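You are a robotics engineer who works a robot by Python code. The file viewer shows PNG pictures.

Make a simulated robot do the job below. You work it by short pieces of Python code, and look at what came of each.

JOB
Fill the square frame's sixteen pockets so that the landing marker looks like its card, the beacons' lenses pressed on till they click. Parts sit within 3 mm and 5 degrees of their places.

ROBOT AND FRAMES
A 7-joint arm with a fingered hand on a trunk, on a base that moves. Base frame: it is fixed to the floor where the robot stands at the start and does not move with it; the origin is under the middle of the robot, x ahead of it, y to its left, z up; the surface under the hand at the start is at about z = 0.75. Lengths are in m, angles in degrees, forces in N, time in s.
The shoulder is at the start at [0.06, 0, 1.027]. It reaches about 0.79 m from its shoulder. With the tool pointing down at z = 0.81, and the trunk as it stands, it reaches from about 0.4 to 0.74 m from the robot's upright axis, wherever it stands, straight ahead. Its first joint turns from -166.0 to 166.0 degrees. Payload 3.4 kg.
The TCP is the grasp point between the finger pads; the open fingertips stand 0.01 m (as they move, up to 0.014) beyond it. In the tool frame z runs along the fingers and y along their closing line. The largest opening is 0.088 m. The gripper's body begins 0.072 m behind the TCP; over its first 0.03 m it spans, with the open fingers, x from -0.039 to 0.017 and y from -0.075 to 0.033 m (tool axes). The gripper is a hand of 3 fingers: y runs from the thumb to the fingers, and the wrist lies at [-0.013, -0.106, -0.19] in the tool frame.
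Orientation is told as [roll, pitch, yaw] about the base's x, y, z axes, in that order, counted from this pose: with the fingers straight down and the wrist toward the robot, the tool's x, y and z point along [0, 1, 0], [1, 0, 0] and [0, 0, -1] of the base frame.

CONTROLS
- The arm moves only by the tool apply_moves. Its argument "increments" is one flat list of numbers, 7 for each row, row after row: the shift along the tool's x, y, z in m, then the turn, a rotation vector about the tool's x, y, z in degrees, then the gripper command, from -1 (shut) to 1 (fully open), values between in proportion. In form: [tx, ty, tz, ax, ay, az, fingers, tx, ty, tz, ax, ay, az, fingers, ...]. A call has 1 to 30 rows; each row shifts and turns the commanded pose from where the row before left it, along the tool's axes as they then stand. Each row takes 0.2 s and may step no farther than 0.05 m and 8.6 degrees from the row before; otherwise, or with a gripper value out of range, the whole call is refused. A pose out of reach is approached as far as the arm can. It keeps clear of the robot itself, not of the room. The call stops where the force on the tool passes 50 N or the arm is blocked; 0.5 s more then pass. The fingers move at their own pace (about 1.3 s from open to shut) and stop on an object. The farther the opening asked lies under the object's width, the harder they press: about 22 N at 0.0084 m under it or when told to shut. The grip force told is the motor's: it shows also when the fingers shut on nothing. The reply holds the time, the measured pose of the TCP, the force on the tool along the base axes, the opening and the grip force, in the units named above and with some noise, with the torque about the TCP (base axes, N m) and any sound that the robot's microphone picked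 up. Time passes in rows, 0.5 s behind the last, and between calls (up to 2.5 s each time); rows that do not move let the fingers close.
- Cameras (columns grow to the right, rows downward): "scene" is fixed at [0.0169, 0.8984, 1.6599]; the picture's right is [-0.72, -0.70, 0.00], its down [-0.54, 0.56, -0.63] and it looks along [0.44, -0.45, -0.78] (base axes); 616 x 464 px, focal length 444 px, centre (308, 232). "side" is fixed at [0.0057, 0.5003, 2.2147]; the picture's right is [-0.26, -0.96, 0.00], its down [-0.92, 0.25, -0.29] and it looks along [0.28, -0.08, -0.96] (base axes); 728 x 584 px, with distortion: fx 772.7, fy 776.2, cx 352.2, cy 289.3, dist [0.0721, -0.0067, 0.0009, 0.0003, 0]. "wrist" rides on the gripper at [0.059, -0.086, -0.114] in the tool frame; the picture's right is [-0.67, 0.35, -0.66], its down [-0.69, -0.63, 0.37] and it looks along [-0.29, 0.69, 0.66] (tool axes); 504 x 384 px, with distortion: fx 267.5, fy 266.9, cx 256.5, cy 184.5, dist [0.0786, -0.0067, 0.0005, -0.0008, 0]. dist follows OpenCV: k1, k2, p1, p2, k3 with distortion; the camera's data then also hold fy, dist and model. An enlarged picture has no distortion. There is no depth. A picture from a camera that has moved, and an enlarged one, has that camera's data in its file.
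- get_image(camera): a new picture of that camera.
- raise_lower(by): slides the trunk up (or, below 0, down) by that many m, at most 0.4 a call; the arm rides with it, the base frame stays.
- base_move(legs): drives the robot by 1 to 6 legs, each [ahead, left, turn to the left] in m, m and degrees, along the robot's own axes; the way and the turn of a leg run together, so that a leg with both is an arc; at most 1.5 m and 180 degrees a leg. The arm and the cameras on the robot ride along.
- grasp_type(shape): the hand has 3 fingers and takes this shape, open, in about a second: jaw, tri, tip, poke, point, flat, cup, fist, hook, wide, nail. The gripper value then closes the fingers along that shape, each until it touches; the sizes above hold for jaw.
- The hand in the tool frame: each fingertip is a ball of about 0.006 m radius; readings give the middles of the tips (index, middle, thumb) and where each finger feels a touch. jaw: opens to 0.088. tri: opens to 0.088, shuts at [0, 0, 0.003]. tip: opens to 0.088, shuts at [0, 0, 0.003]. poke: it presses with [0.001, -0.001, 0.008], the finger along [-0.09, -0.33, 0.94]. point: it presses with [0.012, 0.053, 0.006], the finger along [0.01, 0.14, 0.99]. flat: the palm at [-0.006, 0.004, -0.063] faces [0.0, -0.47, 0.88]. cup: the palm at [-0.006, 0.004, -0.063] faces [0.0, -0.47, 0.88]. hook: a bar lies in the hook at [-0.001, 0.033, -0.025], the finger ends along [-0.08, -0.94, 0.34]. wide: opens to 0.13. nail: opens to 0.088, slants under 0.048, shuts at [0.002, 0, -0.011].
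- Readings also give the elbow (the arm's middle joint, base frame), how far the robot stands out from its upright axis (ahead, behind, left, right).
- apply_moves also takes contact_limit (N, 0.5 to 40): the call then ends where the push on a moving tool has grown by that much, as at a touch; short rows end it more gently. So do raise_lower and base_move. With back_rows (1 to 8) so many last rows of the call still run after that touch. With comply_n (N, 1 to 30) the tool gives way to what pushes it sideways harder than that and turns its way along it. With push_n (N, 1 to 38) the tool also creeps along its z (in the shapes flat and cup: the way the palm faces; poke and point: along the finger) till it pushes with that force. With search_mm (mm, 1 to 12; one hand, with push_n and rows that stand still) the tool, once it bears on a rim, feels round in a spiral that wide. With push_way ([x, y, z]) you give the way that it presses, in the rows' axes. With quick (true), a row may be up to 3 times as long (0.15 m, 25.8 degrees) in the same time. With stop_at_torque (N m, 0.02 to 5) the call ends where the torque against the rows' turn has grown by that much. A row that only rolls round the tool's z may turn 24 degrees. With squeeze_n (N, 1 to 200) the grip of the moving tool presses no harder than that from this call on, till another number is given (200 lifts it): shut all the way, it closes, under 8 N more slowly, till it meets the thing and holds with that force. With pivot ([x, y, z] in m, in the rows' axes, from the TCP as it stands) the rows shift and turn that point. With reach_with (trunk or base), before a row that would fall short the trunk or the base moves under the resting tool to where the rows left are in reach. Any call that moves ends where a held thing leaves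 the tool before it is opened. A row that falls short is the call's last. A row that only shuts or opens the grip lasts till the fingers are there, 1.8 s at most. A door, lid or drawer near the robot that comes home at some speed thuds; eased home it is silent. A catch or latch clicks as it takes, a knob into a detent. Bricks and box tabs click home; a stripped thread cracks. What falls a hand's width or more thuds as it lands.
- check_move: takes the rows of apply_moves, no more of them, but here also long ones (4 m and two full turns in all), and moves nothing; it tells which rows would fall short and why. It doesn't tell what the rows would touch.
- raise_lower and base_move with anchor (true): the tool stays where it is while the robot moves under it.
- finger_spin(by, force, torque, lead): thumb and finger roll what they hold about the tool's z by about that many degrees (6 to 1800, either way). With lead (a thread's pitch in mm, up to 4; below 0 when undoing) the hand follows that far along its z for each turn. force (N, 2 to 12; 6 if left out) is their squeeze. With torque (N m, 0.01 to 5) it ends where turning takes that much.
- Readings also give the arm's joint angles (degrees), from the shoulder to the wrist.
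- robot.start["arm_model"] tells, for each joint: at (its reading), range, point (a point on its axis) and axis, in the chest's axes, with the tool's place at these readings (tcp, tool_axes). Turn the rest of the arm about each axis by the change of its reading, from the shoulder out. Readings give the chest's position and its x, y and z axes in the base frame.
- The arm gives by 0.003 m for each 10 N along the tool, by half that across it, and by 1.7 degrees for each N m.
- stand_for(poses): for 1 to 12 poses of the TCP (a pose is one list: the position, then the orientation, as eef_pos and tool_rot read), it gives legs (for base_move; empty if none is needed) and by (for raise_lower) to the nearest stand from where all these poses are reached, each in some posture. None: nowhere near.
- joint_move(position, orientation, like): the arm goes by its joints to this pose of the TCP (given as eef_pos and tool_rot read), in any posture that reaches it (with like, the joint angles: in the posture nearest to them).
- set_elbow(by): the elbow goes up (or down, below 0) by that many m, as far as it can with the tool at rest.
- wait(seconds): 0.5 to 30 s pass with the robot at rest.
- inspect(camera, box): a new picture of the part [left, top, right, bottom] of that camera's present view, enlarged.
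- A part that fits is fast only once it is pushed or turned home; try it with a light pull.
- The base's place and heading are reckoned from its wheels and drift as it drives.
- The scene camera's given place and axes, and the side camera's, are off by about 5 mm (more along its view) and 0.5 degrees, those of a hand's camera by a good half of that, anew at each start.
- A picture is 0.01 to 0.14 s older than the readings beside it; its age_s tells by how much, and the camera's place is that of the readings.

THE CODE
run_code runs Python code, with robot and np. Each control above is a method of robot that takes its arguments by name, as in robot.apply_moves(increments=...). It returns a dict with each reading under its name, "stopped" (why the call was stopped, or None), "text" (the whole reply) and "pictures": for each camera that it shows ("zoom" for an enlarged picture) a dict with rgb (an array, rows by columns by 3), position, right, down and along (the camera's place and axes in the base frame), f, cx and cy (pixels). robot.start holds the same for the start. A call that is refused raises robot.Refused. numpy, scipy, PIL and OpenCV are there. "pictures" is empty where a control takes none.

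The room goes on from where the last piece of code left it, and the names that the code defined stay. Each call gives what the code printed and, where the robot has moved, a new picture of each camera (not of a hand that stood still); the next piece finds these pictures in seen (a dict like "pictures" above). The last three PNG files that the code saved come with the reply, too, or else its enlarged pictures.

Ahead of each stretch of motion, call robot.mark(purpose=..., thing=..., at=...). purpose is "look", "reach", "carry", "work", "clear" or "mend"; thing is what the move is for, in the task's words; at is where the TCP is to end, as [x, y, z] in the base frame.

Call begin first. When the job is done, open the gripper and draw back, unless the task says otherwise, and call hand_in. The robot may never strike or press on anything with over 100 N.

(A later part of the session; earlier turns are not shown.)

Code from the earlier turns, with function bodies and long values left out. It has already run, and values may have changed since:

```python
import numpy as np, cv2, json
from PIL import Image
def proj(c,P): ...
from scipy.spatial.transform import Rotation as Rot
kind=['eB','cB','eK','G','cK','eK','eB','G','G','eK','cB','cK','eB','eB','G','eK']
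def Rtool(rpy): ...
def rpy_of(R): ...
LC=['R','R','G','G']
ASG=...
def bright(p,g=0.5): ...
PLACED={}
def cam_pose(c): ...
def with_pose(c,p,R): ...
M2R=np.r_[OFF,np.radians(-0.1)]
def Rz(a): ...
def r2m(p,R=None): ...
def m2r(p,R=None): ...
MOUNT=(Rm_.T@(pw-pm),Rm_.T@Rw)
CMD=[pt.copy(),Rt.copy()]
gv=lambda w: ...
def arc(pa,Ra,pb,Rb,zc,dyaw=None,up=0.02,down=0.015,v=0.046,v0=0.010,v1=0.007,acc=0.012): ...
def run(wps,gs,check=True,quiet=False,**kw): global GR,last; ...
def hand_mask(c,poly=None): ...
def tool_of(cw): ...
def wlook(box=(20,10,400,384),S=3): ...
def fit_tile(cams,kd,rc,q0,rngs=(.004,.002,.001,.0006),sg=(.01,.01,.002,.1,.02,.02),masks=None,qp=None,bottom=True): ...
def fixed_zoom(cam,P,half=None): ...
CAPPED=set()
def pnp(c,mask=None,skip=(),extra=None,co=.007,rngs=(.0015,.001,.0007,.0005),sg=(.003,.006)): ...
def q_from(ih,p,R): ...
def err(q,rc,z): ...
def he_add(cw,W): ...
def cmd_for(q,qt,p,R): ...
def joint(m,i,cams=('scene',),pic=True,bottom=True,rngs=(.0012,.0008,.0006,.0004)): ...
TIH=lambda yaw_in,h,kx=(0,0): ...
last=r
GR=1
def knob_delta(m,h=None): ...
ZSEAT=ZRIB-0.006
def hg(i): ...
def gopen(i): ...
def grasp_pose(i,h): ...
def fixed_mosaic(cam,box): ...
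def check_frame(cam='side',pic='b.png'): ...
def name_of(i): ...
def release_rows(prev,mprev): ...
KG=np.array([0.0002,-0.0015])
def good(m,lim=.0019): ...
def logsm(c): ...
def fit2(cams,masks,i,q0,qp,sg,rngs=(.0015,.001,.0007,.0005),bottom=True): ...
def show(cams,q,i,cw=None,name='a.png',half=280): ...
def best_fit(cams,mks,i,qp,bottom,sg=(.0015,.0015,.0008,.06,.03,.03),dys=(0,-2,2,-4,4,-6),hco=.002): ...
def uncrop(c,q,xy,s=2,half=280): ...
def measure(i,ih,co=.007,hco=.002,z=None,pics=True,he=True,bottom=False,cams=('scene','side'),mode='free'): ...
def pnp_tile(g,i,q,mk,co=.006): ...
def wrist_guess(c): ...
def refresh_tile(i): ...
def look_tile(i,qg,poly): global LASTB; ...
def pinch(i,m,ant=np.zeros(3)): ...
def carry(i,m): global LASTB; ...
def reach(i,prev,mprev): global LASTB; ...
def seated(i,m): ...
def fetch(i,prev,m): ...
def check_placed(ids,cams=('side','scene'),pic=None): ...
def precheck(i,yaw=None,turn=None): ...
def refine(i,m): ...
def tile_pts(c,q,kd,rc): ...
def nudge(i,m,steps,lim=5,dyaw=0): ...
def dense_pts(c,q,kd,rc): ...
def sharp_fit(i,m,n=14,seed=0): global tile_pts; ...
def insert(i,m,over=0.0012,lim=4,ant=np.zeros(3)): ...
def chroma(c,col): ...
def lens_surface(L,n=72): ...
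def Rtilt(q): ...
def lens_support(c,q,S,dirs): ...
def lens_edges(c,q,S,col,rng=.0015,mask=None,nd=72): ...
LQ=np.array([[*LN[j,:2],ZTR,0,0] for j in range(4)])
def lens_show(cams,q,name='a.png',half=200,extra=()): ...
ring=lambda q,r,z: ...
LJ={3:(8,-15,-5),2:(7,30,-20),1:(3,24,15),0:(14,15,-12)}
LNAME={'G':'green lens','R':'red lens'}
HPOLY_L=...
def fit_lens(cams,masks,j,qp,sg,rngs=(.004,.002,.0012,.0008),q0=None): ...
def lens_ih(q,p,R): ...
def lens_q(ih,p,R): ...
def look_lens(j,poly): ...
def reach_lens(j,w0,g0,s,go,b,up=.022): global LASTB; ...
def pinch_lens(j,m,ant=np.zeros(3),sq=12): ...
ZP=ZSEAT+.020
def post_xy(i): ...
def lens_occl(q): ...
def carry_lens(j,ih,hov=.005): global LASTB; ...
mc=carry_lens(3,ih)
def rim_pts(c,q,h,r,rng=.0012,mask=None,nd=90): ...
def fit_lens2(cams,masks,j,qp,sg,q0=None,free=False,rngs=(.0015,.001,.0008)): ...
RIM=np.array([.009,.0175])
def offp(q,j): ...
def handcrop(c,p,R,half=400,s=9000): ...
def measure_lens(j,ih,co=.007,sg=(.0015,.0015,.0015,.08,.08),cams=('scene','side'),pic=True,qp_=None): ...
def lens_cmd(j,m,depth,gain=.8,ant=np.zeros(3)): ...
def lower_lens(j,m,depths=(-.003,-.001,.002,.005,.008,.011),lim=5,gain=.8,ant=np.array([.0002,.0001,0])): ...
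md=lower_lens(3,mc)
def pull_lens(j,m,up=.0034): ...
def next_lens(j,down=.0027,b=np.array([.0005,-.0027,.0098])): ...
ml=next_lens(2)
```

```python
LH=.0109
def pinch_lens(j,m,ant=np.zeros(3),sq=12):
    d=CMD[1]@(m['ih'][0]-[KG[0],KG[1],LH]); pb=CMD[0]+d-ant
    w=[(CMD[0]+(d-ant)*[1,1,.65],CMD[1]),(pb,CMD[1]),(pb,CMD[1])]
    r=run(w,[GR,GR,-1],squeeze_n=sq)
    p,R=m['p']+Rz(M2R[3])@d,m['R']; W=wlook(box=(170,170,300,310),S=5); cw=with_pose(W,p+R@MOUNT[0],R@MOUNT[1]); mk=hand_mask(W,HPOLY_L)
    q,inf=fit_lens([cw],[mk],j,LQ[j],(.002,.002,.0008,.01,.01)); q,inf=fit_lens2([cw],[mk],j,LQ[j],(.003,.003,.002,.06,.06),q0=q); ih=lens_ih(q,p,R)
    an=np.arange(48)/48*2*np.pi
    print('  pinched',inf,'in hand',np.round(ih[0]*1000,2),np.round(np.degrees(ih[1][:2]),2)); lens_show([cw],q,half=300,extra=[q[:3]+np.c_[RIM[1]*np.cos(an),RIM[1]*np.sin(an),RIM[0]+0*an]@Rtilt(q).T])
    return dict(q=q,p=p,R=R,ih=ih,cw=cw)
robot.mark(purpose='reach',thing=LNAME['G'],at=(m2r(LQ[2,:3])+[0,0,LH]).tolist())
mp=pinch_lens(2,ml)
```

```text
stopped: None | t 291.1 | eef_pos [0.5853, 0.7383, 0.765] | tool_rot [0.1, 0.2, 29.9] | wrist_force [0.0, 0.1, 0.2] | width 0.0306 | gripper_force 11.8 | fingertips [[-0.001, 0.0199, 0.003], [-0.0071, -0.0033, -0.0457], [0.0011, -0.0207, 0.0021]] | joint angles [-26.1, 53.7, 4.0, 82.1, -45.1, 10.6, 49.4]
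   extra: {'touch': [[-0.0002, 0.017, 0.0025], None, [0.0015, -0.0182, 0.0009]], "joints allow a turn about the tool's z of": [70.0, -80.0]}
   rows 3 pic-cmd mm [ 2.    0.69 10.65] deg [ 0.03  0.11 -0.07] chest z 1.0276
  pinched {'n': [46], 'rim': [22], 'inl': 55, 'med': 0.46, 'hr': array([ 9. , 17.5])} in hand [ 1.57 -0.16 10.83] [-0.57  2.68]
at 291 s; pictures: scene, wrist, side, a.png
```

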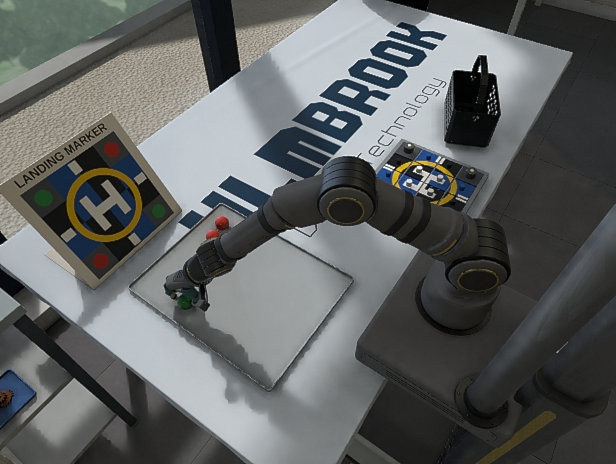

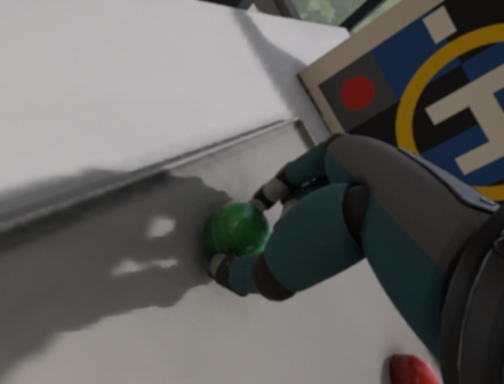

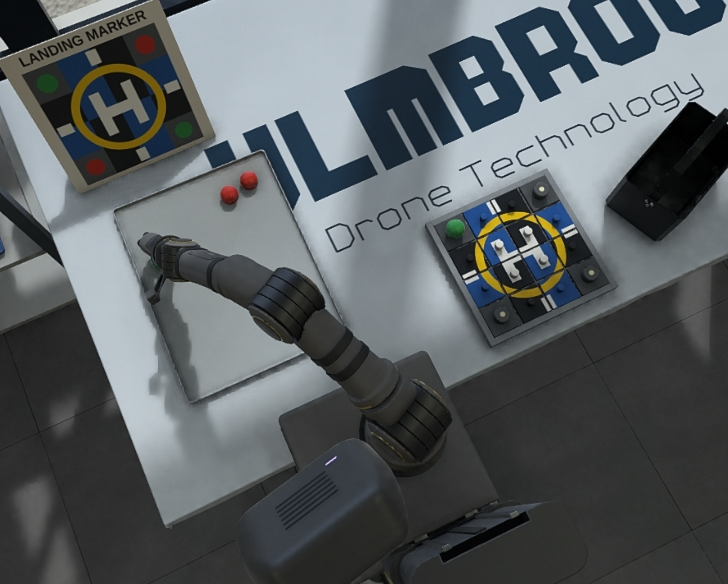

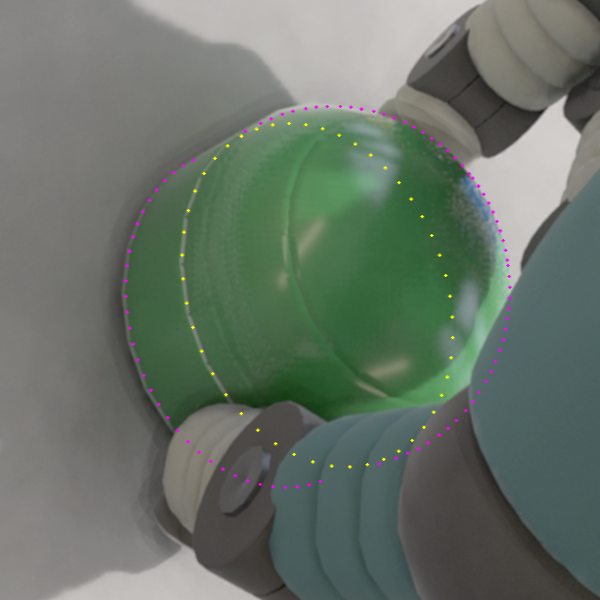

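```python
def carry_lens(j,ih,hov=.005,zc=.845):
    global LASTB
    i=LJ[j][0]; R=Rtool([0,0,LJ[j][2]]); pb,Rb=m2r(np.r_[post_xy(i),ZP+hov]-R@ih[0],R); pb=pb-LASTB-[-.002,-.0003,.0010]
    for v1,ac in ((.003,.010),(.007,.012),(.010,.016)):
        w=arc(*CMD,pb,Rb,zc-LASTB[2],dyaw=rpy_of(Rb)[2]-rpy_of(CMD[1])[2],up=0.028,down=0.018,v0=0.006,v1=v1,acc=ac)
        if len(w)<=30: break
    Pm=np.array([r2m(p+LASTB) for p,_ in w]); Pm=np.vstack([Pm[:-1]+(Pm[1:]-Pm[:-1])*f for f in np.linspace(0,1,8)])
    for k in CAPPED:
        near=np.linalg.norm(Pm[:,:2]-post_xy(k),axis=1)<.07
        if near.any(): print('  over capped',k,round(Pm[near,2].min(),4)); assert Pm[near,2].min()>.835
    robot.mark(purpose='carry',thing=LNAME[LC[j]],at=(pb+LASTB-[0,0,hov+.009]).tolist())
    r=run(w,-1); m=measure_lens(j,ih); LASTB=m2r(m['p'])-CMD[0]; return m
ih=(np.array([.0010,-.0003,.0115]),np.array([0,0,-1.]))
mc=carry_lens(2,ih)
```

```text
stopped: None | t 298.2 | eef_pos [0.3346, -0.0598, 0.8103] | tool_rot [-0.2, 0.1, -20.2] | wrist_force [-0.4, -0.7, 0.7] | width 0.0304 | gripper_force 11.8 | fingertips [[-0.0001, 0.0193, 0.0028], [-0.007, -0.0022, -0.0494], [0.0011, -0.0207, 0.0021]] | joint angles [127.8, 55.6, 54.7, 98.6, -22.6, 24.7, -46.8]
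   extra: {'touch': [[-0.0002, 0.0171, 0.0017], None, [0.0008, -0.0179, 0.0016]], "joints allow a turn about the tool's z of": [190.0, -90.0]}
   rows 29 pic-cmd mm [ 0.25  1.25 12.79] deg [-0.08  0.21 -0.17] chest z 1.0268
  cam {'vis': 581, 'inl': 532, 'med': 0.24, 'shift': array([-1.1, -0.1,  0.8])} vision-cmd [-2.1  -1.96 12.34] [ 0.02 -0.03 -0.3 ]
  lens {'n': [45, 95, 64], 'rim': [22, 23, 21], 'inl': 249, 'med': 0.42, 'hr': array([ 9. , 17.5])} in hand [ 1.73 -0.28 10.  ] [-0.8  2.5] off post [-1.77  0.9   8.07  1.63  2.09]
at 298 s; pictures: scene, wrist, side, a.png
```

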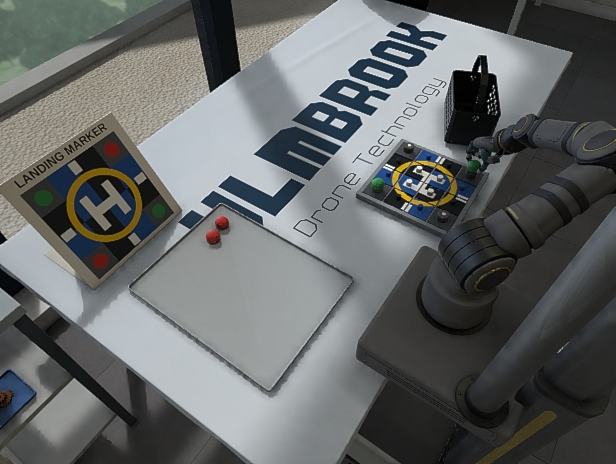

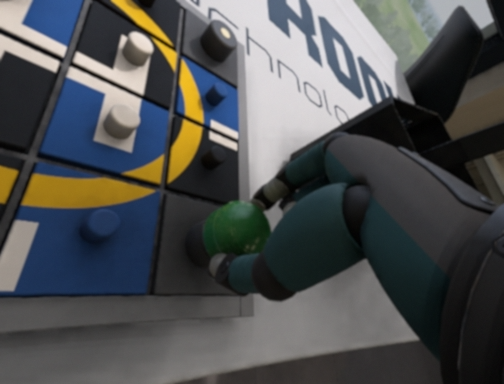

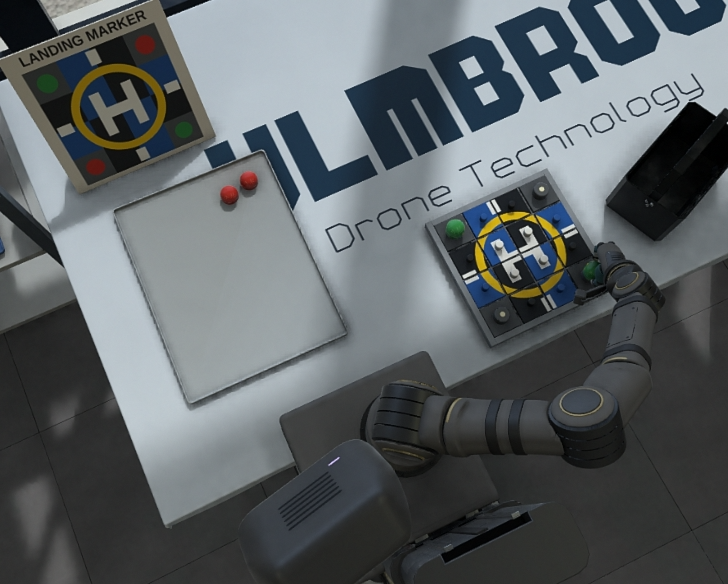

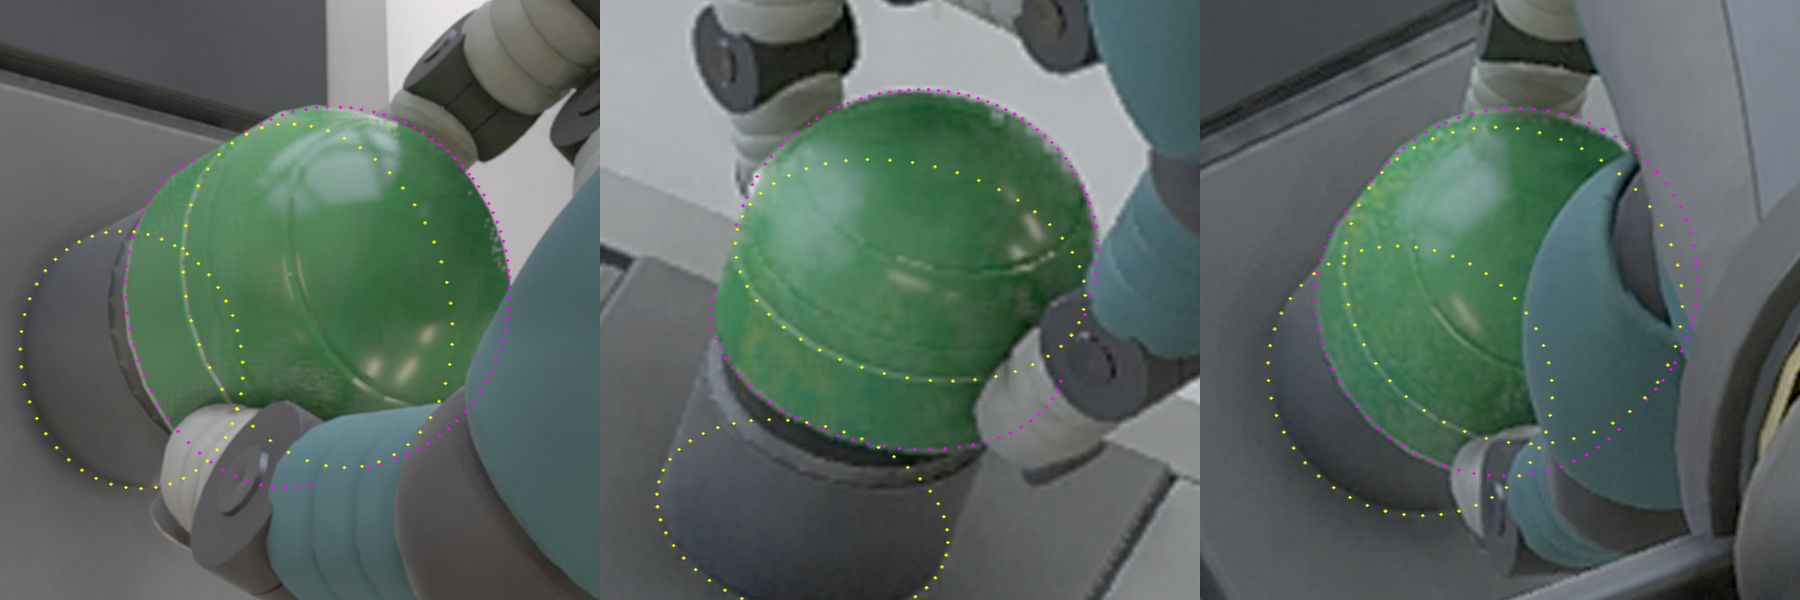

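```python
robot.mark(purpose='work',thing=LNAME['G'],at=(m2r(np.r_[post_xy(7),ZP+.001])).tolist())
md=lower_lens(2,mc,depths=(-.005,-.002,.001,.0045,.008,.0125),lim=7)
```

```text
stopped: None | t 299.9 | eef_pos [0.3369, -0.0594, 0.793] | tool_rot [-0.5, -2.1, -20.2] | wrist_force [0.0, 0.8, 5.1] | width 0.0297 | gripper_force 12.2 | fingertips [[-0.0001, 0.0193, 0.0028], [-0.007, -0.0022, -0.0494], [0.0, -0.0213, 0.002]] | joint angles [128.4, 59.2, 54.2, 99.0, -23.5, 20.9, -49.1]
   extra: {'touch': [[-0.0005, 0.0162, 0.002], None, [0.0014, -0.0177, 0.0022]], "joints allow a turn about the tool's z of": [200.0, -90.0], 'heard': 'snap'}
   rows 6 pic-cmd mm [ 0.36 -0.6  14.39] deg [ 0.06  0.04 -0.19] chest z 1.0269
  cam {'vis': 530, 'inl': 461, 'med': 0.22, 'shift': array([-1.6,  0.5,  0.6])} vision-cmd [-1.83 -1.59 14.64] [ 0.18 -0.27 -0.27]
  lens {'n': [44, 91, 59], 'rim': [24, 26, 23], 'inl': 247, 'med': 0.34, 'hr': array([ 9. , 17.5])} in hand [ 1.84 -0.62  9.3 ] [-2.2  2.8] off post [-0.2   0.53 -9.52  1.92 -0.12]
at 300 s; pictures: scene, wrist, side, a.png
```

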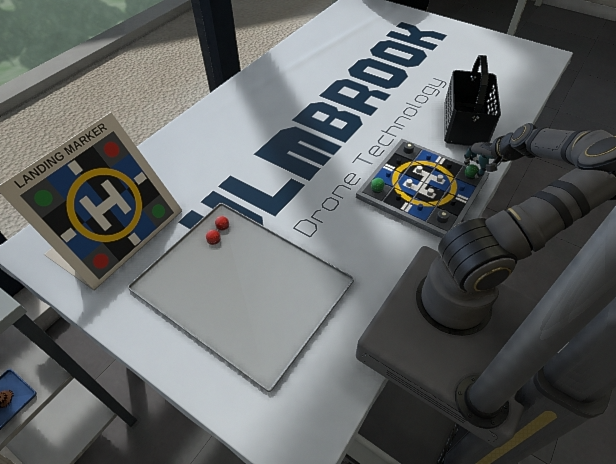

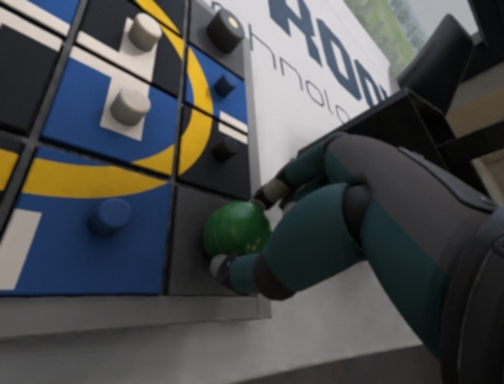

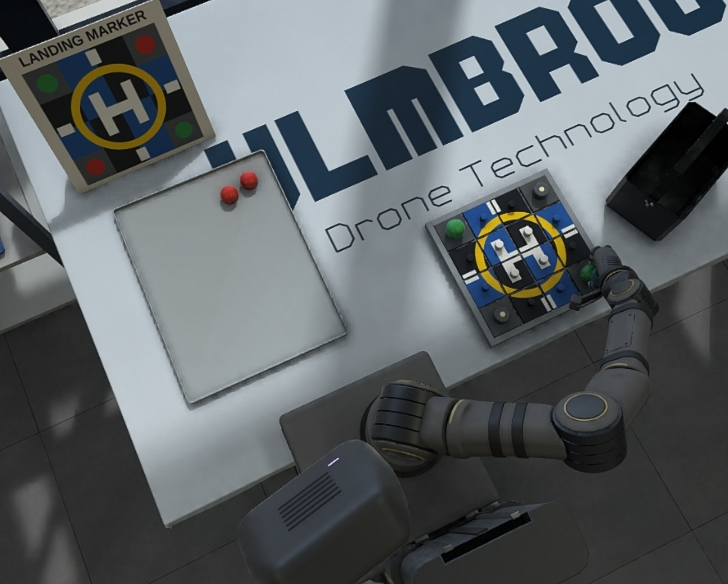

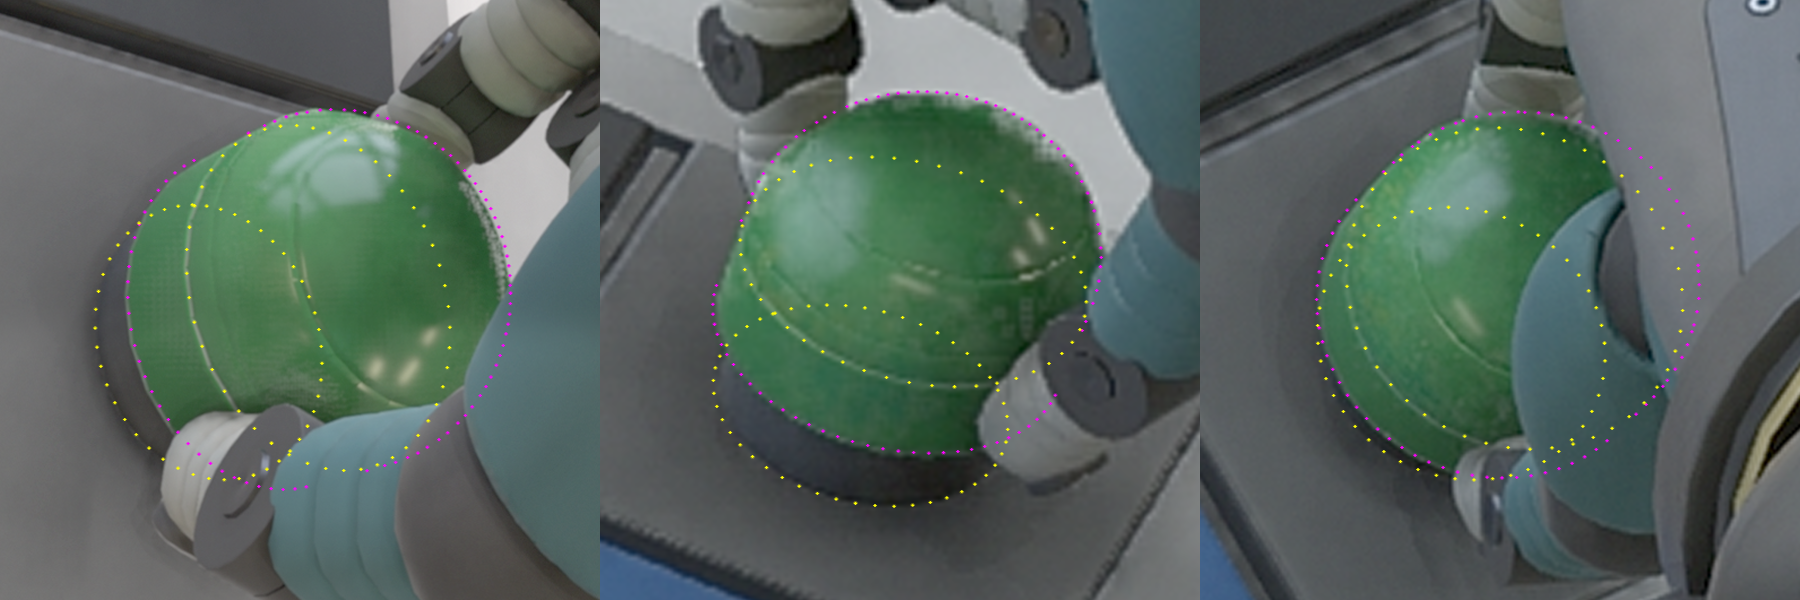

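```python
mu=pull_lens(2,md,up=.0048)
```

```text
stopped: None | t 300.4 | eef_pos [0.3365, -0.06, 0.7938] | tool_rot [-0.5, -1.9, -20.2] | wrist_force [-0.2, -0.4, -0.1] | width 0.0296 | gripper_force 11.8 | fingertips [[-0.0001, 0.0193, 0.0028], [-0.007, -0.0022, -0.0494], [0.0005, -0.022, 0.0029]] | joint angles [128.5, 58.8, 54.2, 99.2, -23.3, 21.1, -49.0]
   extra: {'touch': [[0.0001, 0.0157, 0.0024], None, [0.0012, -0.018, 0.0006]], "joints allow a turn about the tool's z of": [200.0, -100.0]}
   rows 1 pic-cmd mm [-0.22 -0.78 12.1 ] deg [ 0.12  0.12 -0.27] chest z 1.0267
  cam {'vis': 532, 'inl': 471, 'med': 0.22, 'shift': array([-1.,  1., -1.])} vision-cmd [-1.74 -1.5   9.91] [ 0.22 -0.13 -0.27]
  lens {'n': [44, 93, 62], 'rim': [24, 26, 23], 'inl': 252, 'med': 0.41, 'hr': array([ 9. , 17.5])} in hand [ 1.73 -0.68  9.63] [-2.3  2.9] off post [-0.21  0.54 -9.77  2.02  0.15]
  lens up -0.26 tile from 0 [-0.5  -0.1   0.07  0.09 -0.19  0.25] [67, 56] 119
  lens up -0.26 tile from -0.3 [-0.5  -0.1   0.09  0.08 -0.24  0.28] [69, 55] 120
at 300 s; pictures: scene, wrist, side, a.png
```

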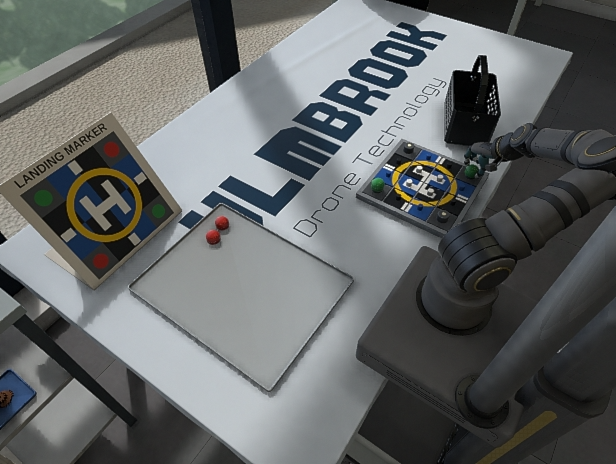

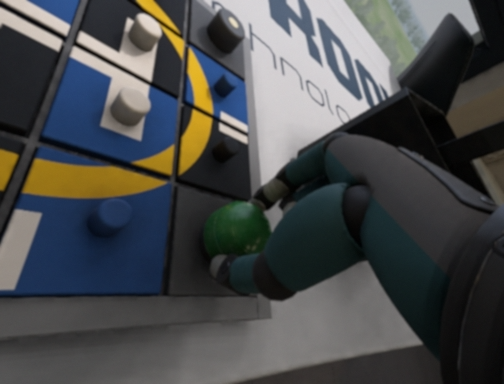

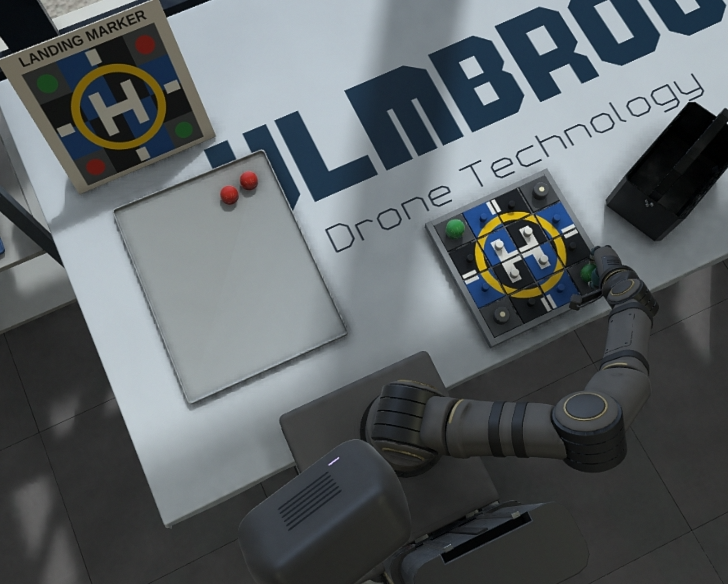

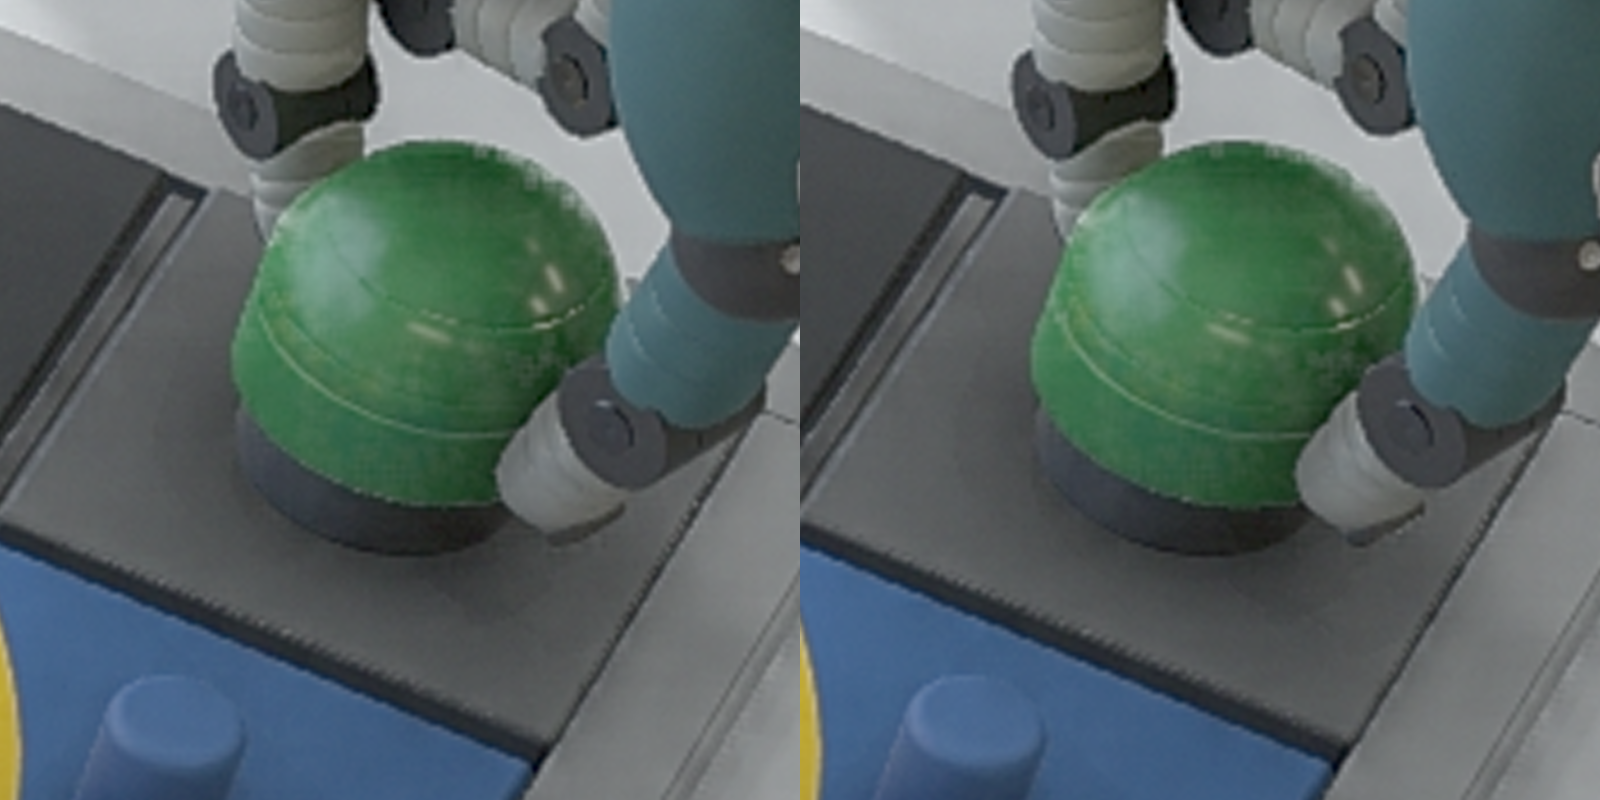

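```python
mu=pull_lens(2,mu,up=.0022)
```

```text
stopped: None | t 301.0 | eef_pos [0.3357, -0.06, 0.7958] | tool_rot [-0.5, -1.9, -20.2] | wrist_force [-0.2, 0.6, -0.6] | width 0.0296 | gripper_force 12.7 | fingertips [[-0.0001, 0.0193, 0.0028], [-0.007, -0.0022, -0.0494], [0.0005, -0.022, 0.0029]] | joint angles [128.5, 58.6, 54.5, 99.2, -23.2, 21.3, -48.9]
   extra: {'touch': [[-0.0004, 0.0158, 0.002], None, [0.0009, -0.0177, 0.001]], "joints allow a turn about the tool's z of": [200.0, -100.0]}
   rows 1 pic-cmd mm [ 0.86 -0.57 12.22] deg [ 0.1  -0.05 -0.24] chest z 1.0268
  cam {'vis': 537, 'inl': 468, 'med': 0.21, 'shift': array([-0.5,  0.5, -0.1])} vision-cmd [-1.39 -1.83 10.56] [ 0.23 -0.21 -0.29]
  lens {'n': [44, 92, 61], 'rim': [24, 26, 21], 'inl': 242, 'med': 0.35, 'hr': array([ 9. , 17.5])} in hand [ 1.67 -0.6   9.98] [-2.3  2. ] off post [ 0.21  0.12 -7.27  1.79 -0.79]
  lens up 2.51 tile from 0 [ 0.53 -0.39 -0.47  0.18  0.17 -0.13] [27, 31] 55
  lens up 2.51 tile from 2.5 [ 0.   -0.6   2.53  0.08 -0.69 -0.54] [72, 51] 118
at 301 s; pictures: scene, wrist, side, a.png
```

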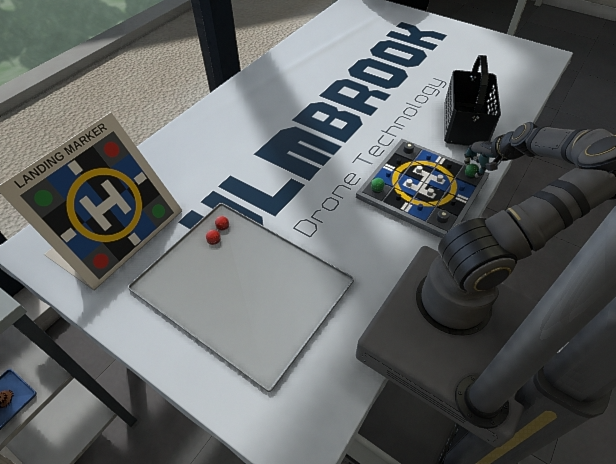

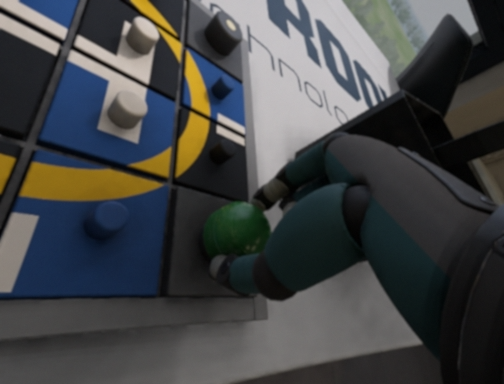

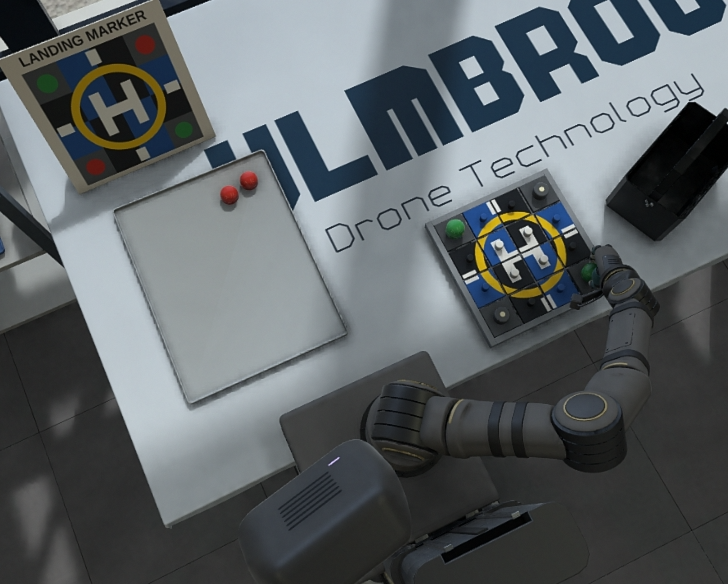

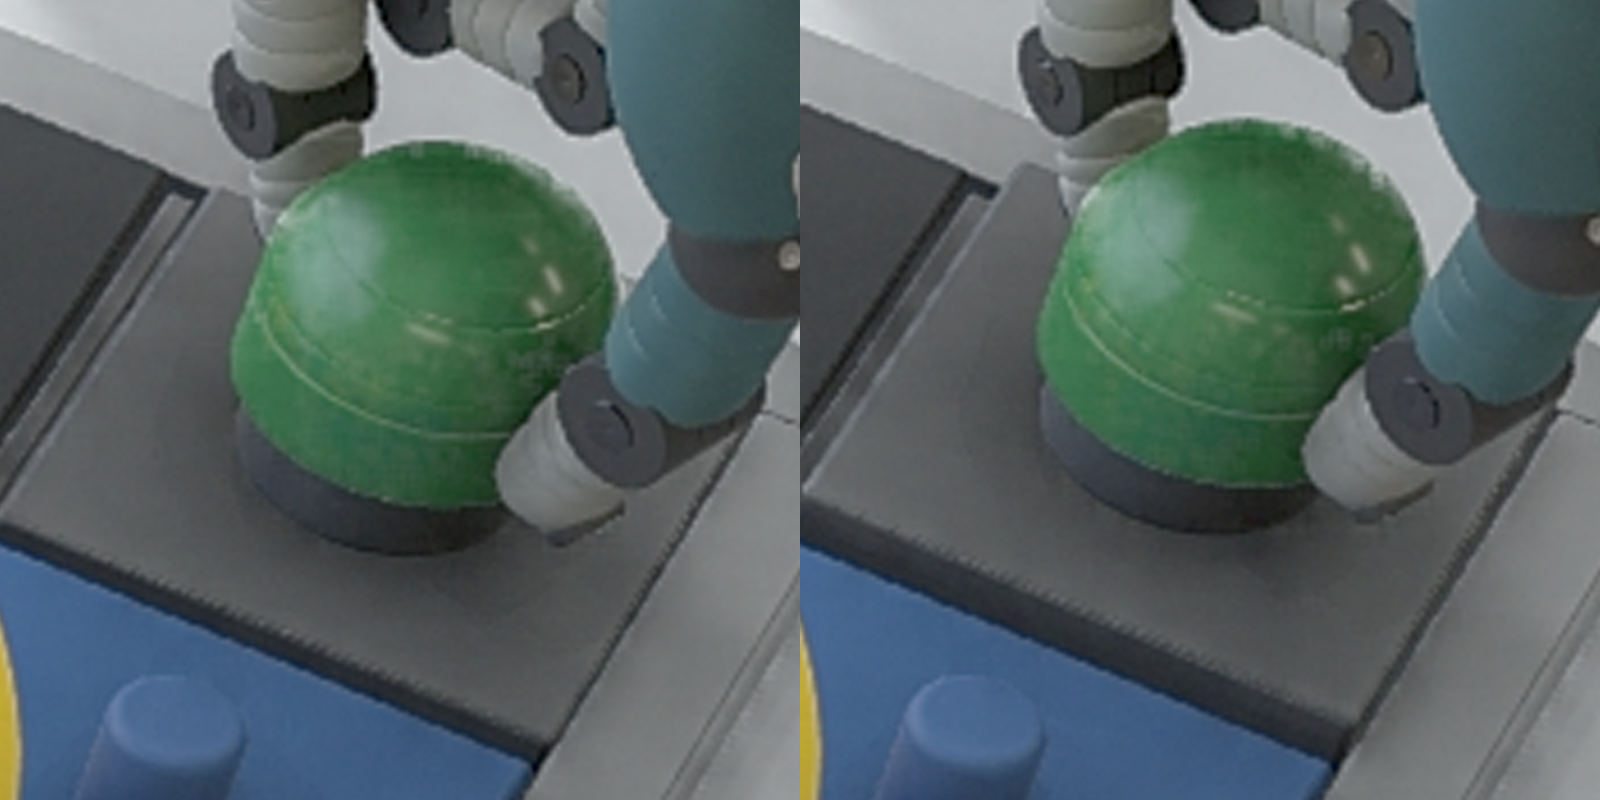

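```python
def reach_lens(j,w0,g0,s,go,b,up=.022):
    global LASTB
    R=Rtool([0,0,LJ[j][1]]); pg,Rg=m2r(LQ[j,:3]+[0,0,LH+.004]-R@[KG[0],KG[1],0],R); pg=pg-b-[.0018,.0003,-.0005]
    for v1,ac in ((.005,.011),(.007,.013),(.010,.017)):
        w=arc(*s,pg,Rg,0.848-b[2],dyaw=rpy_of(Rg)[2]-rpy_of(CMD[1])[2],up=up,down=0.03,v0=0.008,v1=v1,acc=ac)
        if len(w)+len(w0)<=30: break
    Pm=np.array([r2m(p+b) for p,_ in w]); Pm=np.vstack([Pm[:-1]+(Pm[1:]-Pm[:-1])*f for f in np.linspace(0,1,8)])
    for k in CAPPED:
        d=np.linalg.norm(Pm[:,:2]-post_xy(k),axis=1); near=(d<.075)&(d>.006)
        if near.any(): print('  over capped',k,round(Pm[near,2].min(),4)); assert Pm[near,2].min()>.823
    gs=[go]*2+[gv(0.052)]*(len(w)-2); print('rows',len(w)+len(w0))
    if len(w)+len(w0)>30: run(w0,g0); w0=[];g0=[]
    robot.mark(purpose='reach',thing=LNAME[LC[j]],at=(pg+b-[0,0,.004]).tolist())
    r=run(w0+w,g0+gs); ml=look_lens(j,HPOLY_L); LASTB=m2r(ml['p'])-CMD[0]; return ml
robot.mark(purpose='clear',thing=LNAME['G'],at=m2r(md['p']).tolist())
ml=next_lens(1,down=.0042,b=np.array([.0002,-.0022,.0102])); check_placed([7,8])
```

```text
over capped 7 0.8448
rows 27
stopped: None | t 308.5 | eef_pos [0.6871, 0.5778, 0.7684] | tool_rot [0.2, 0.3, 24.0] | wrist_force [-0.3, 0.5, 0.4] | width 0.0509 | gripper_force 0.0 | fingertips [[0.0001, 0.0319, 0.0031], [-0.0071, -0.0033, -0.04], [0.0002, -0.0331, 0.0019]] | joint angles [5.4, 57.8, 19.2, 76.5, -35.8, 12.9, 18.3]
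   extra: {"joints allow a turn about the tool's z of": [80.0, -60.0]}
   rows 27 pic-cmd mm [ 2.01  0.09 10.97] deg [ 0.13  0.15 -0.01] chest z 1.0254
  lens {'n': [45], 'inl': 38, 'med': 0.38} seen off [-1.14  0.29 -0.11] in hand [ 1.65  0.2  15.02] vision-cmd [ 1.08 -3.95  9.81]
  placed 7 (3, 3) [-0.3  -0.4   0.11  0.15 -0.08  0.19] [83, 82] 163
  placed 8 (0, 0) [ 0.23  0.07  0.2  -0.21 -0.1  -1.04] [95, 76] 169
at 308 s; pictures: scene, wrist, side, a.png
```

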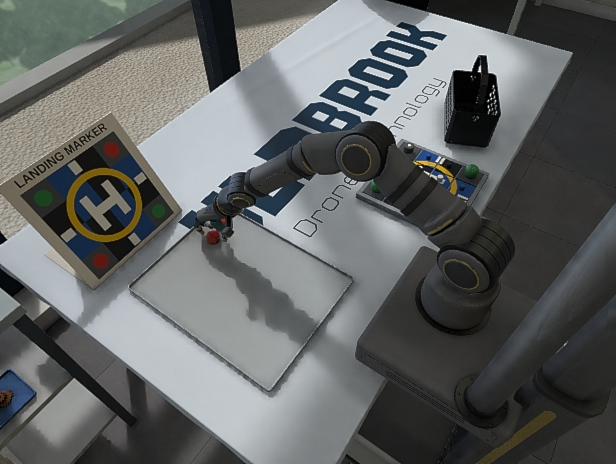

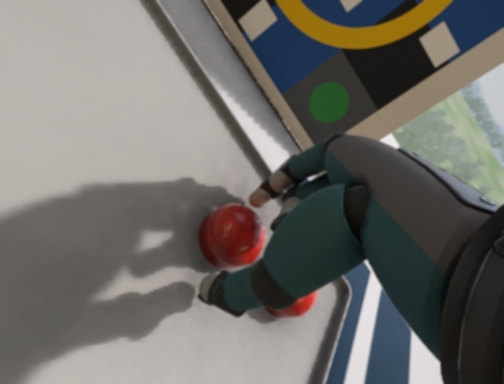

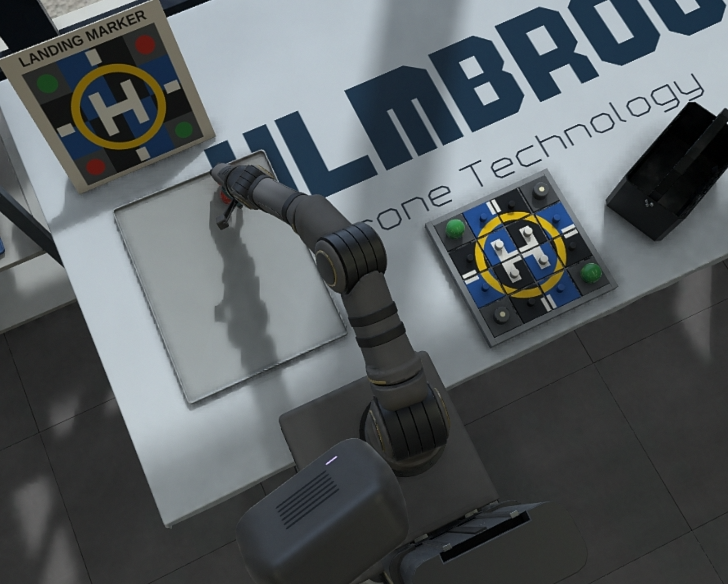

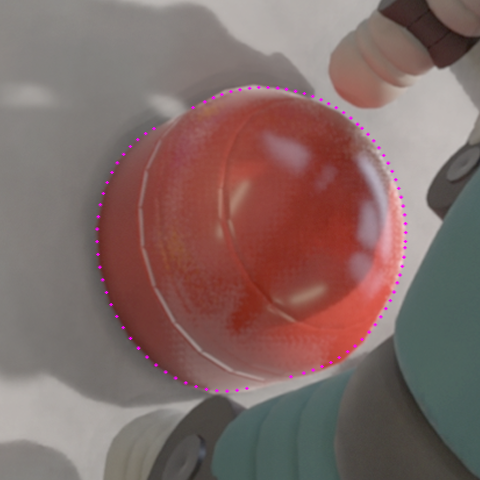

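```python
KG=np.array([.0002,-.0007])
robot.mark(purpose='reach',thing=LNAME['R'],at=(m2r(LQ[1,:3])+[0,0,LH]).tolist())
mp=pinch_lens(1,ml,ant=CMD[1]@np.array([-.0006,0,0]))
```

```text
stopped: None | t 310.7 | eef_pos [0.6883, 0.5803, 0.7646] | tool_rot [0.2, 0.3, 24.0] | wrist_force [0.2, 0.0, 0.3] | width 0.0309 | gripper_force 12.5 | fingertips [[-0.0004, 0.0197, 0.0029], [-0.007, -0.003, -0.0433], [-0.0003, -0.0218, 0.0023]] | joint angles [4.8, 58.5, 18.8, 75.9, -35.8, 12.8, 18.6]
   extra: {'touch': [[0.001, 0.0159, 0.002], None, [0.0004, -0.018, 0.0001]], "joints allow a turn about the tool's z of": [80.0, -60.0]}
   rows 3 pic-cmd mm [ 1.54 -0.48 10.98] deg [-0.08  0.19 -0.02] chest z 1.0254
  pinched {'n': [43], 'rim': [23], 'inl': 57, 'med': 0.36, 'hr': array([ 9. , 17.5])} in hand [ 0.17 -0.45 10.79] [-1.43  1.73]
at 311 s; pictures: scene, wrist, side, a.png
```

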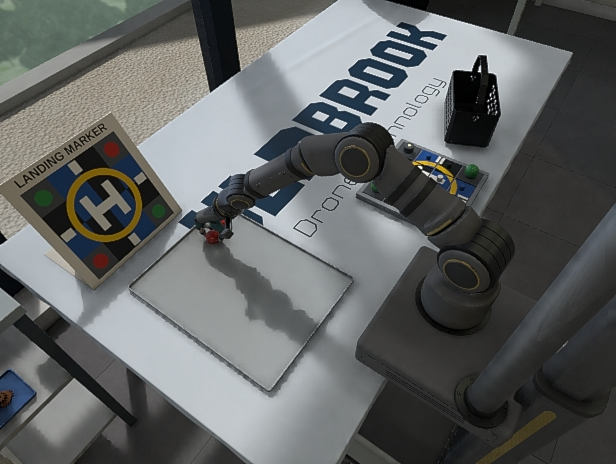

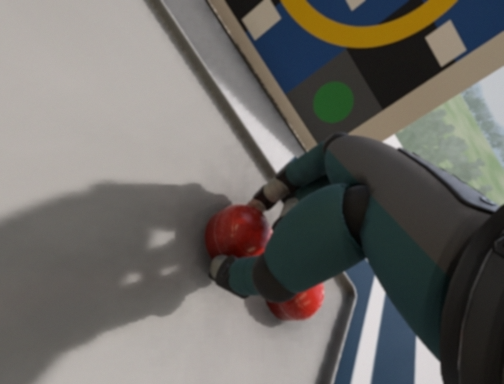

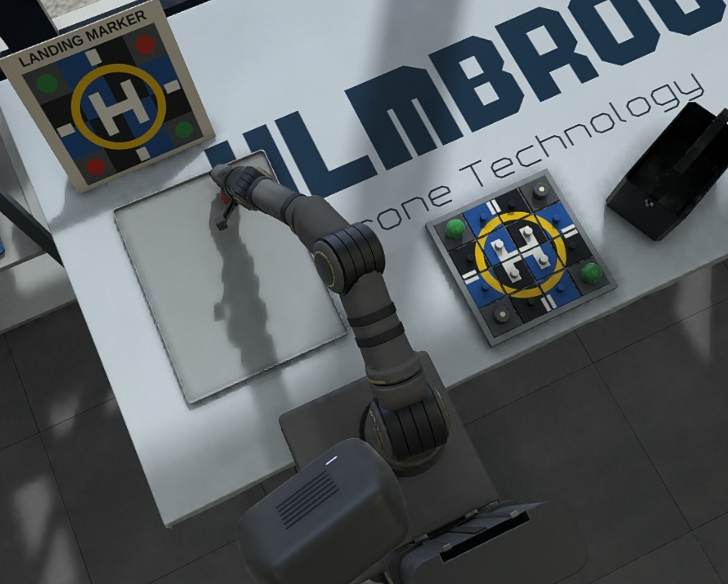

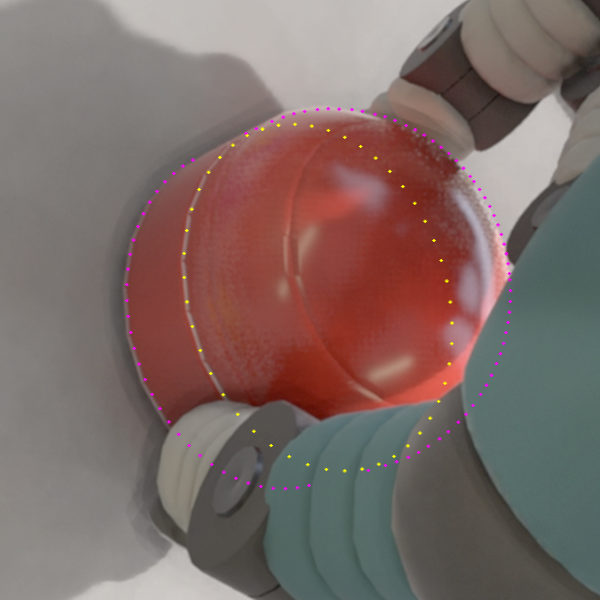

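```python
def carry_lens(j,ih,hov=.005,zc=.845,up=.028,db=(-.002,.0005,.0012)):
    global LASTB
    i=LJ[j][0]; R=Rtool([0,0,LJ[j][2]]); pb,Rb=m2r(np.r_[post_xy(i),ZP+hov]-R@ih[0],R); pb=pb-LASTB-np.array(db)
    for v1,ac in ((.003,.010),(.007,.012),(.010,.016)):
        w=arc(*CMD,pb,Rb,zc-LASTB[2],dyaw=rpy_of(Rb)[2]-rpy_of(CMD[1])[2],up=up,down=0.018,v0=0.006,v1=v1,acc=ac)
        if len(w)<=30: break
    Pm=np.array([r2m(p+LASTB) for p,_ in w]); Pm=np.vstack([Pm[:-1]+(Pm[1:]-Pm[:-1])*f for f in np.linspace(0,1,8)])
    for k in CAPPED:
        near=np.linalg.norm(Pm[:,:2]-post_xy(k),axis=1)<.07
        if near.any(): print('  over capped',k,round(Pm[near,2].min(),4)); assert Pm[near,2].min()>.835
    robot.mark(purpose='carry',thing=LNAME[LC[j]],at=(pb+LASTB-[0,0,hov+.009]).tolist())
    r=run(w,-1); m=measure_lens(j,ih); LASTB=m2r(m['p'])-CMD[0]; return m
ih=(np.array([.0002,-.0004,.0106]),np.array([0,0,-1.]))
mc=carry_lens(1,ih,up=.036,db=(-.0025,.0015,.0015))
```

```text
over capped 8 0.8457
stopped: None | t 317.1 | eef_pos [0.3023, 0.1307, 0.8094] | tool_rot [-0.1, 0.0, 14.9] | wrist_force [-0.6, -0.3, -0.3] | width 0.0285 | gripper_force 11.6 | fingertips [[-0.0004, 0.0197, 0.0029], [-0.0065, -0.0023, -0.0485], [-0.0003, -0.0218, 0.0023]] | joint angles [126.7, 26.6, 42.5, 132.3, 36.0, 34.4, -123.5]
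   extra: {'touch': [[0.0003, 0.016, 0.0026], None, [0.0001, -0.0178, 0.0008]], "joints allow a turn about the tool's z of": [30.0, -170.0]}
   rows 22 pic-cmd mm [-0.88  1.18 13.65] deg [-0.11 -0.15 -0.01] chest z 1.0255
  cam {'vis': 392, 'inl': 304, 'med': 0.22, 'shift': array([-0.1, -0.4,  0.6])} vision-cmd [-1.76 -2.19 12.59] [ 0.08 -0.13 -0.21]
  lens {'n': [42, 101, 60], 'rim': [20, 31, 21], 'inl': 242, 'med': 0.33, 'hr': array([ 9. , 17.5])} in hand [ 0.2  -1.    9.61] [-1.9  1.1] off post [-0.9   0.12  7.27  1.6   1.43]
at 317 s; pictures: scene, wrist, side, a.png
```

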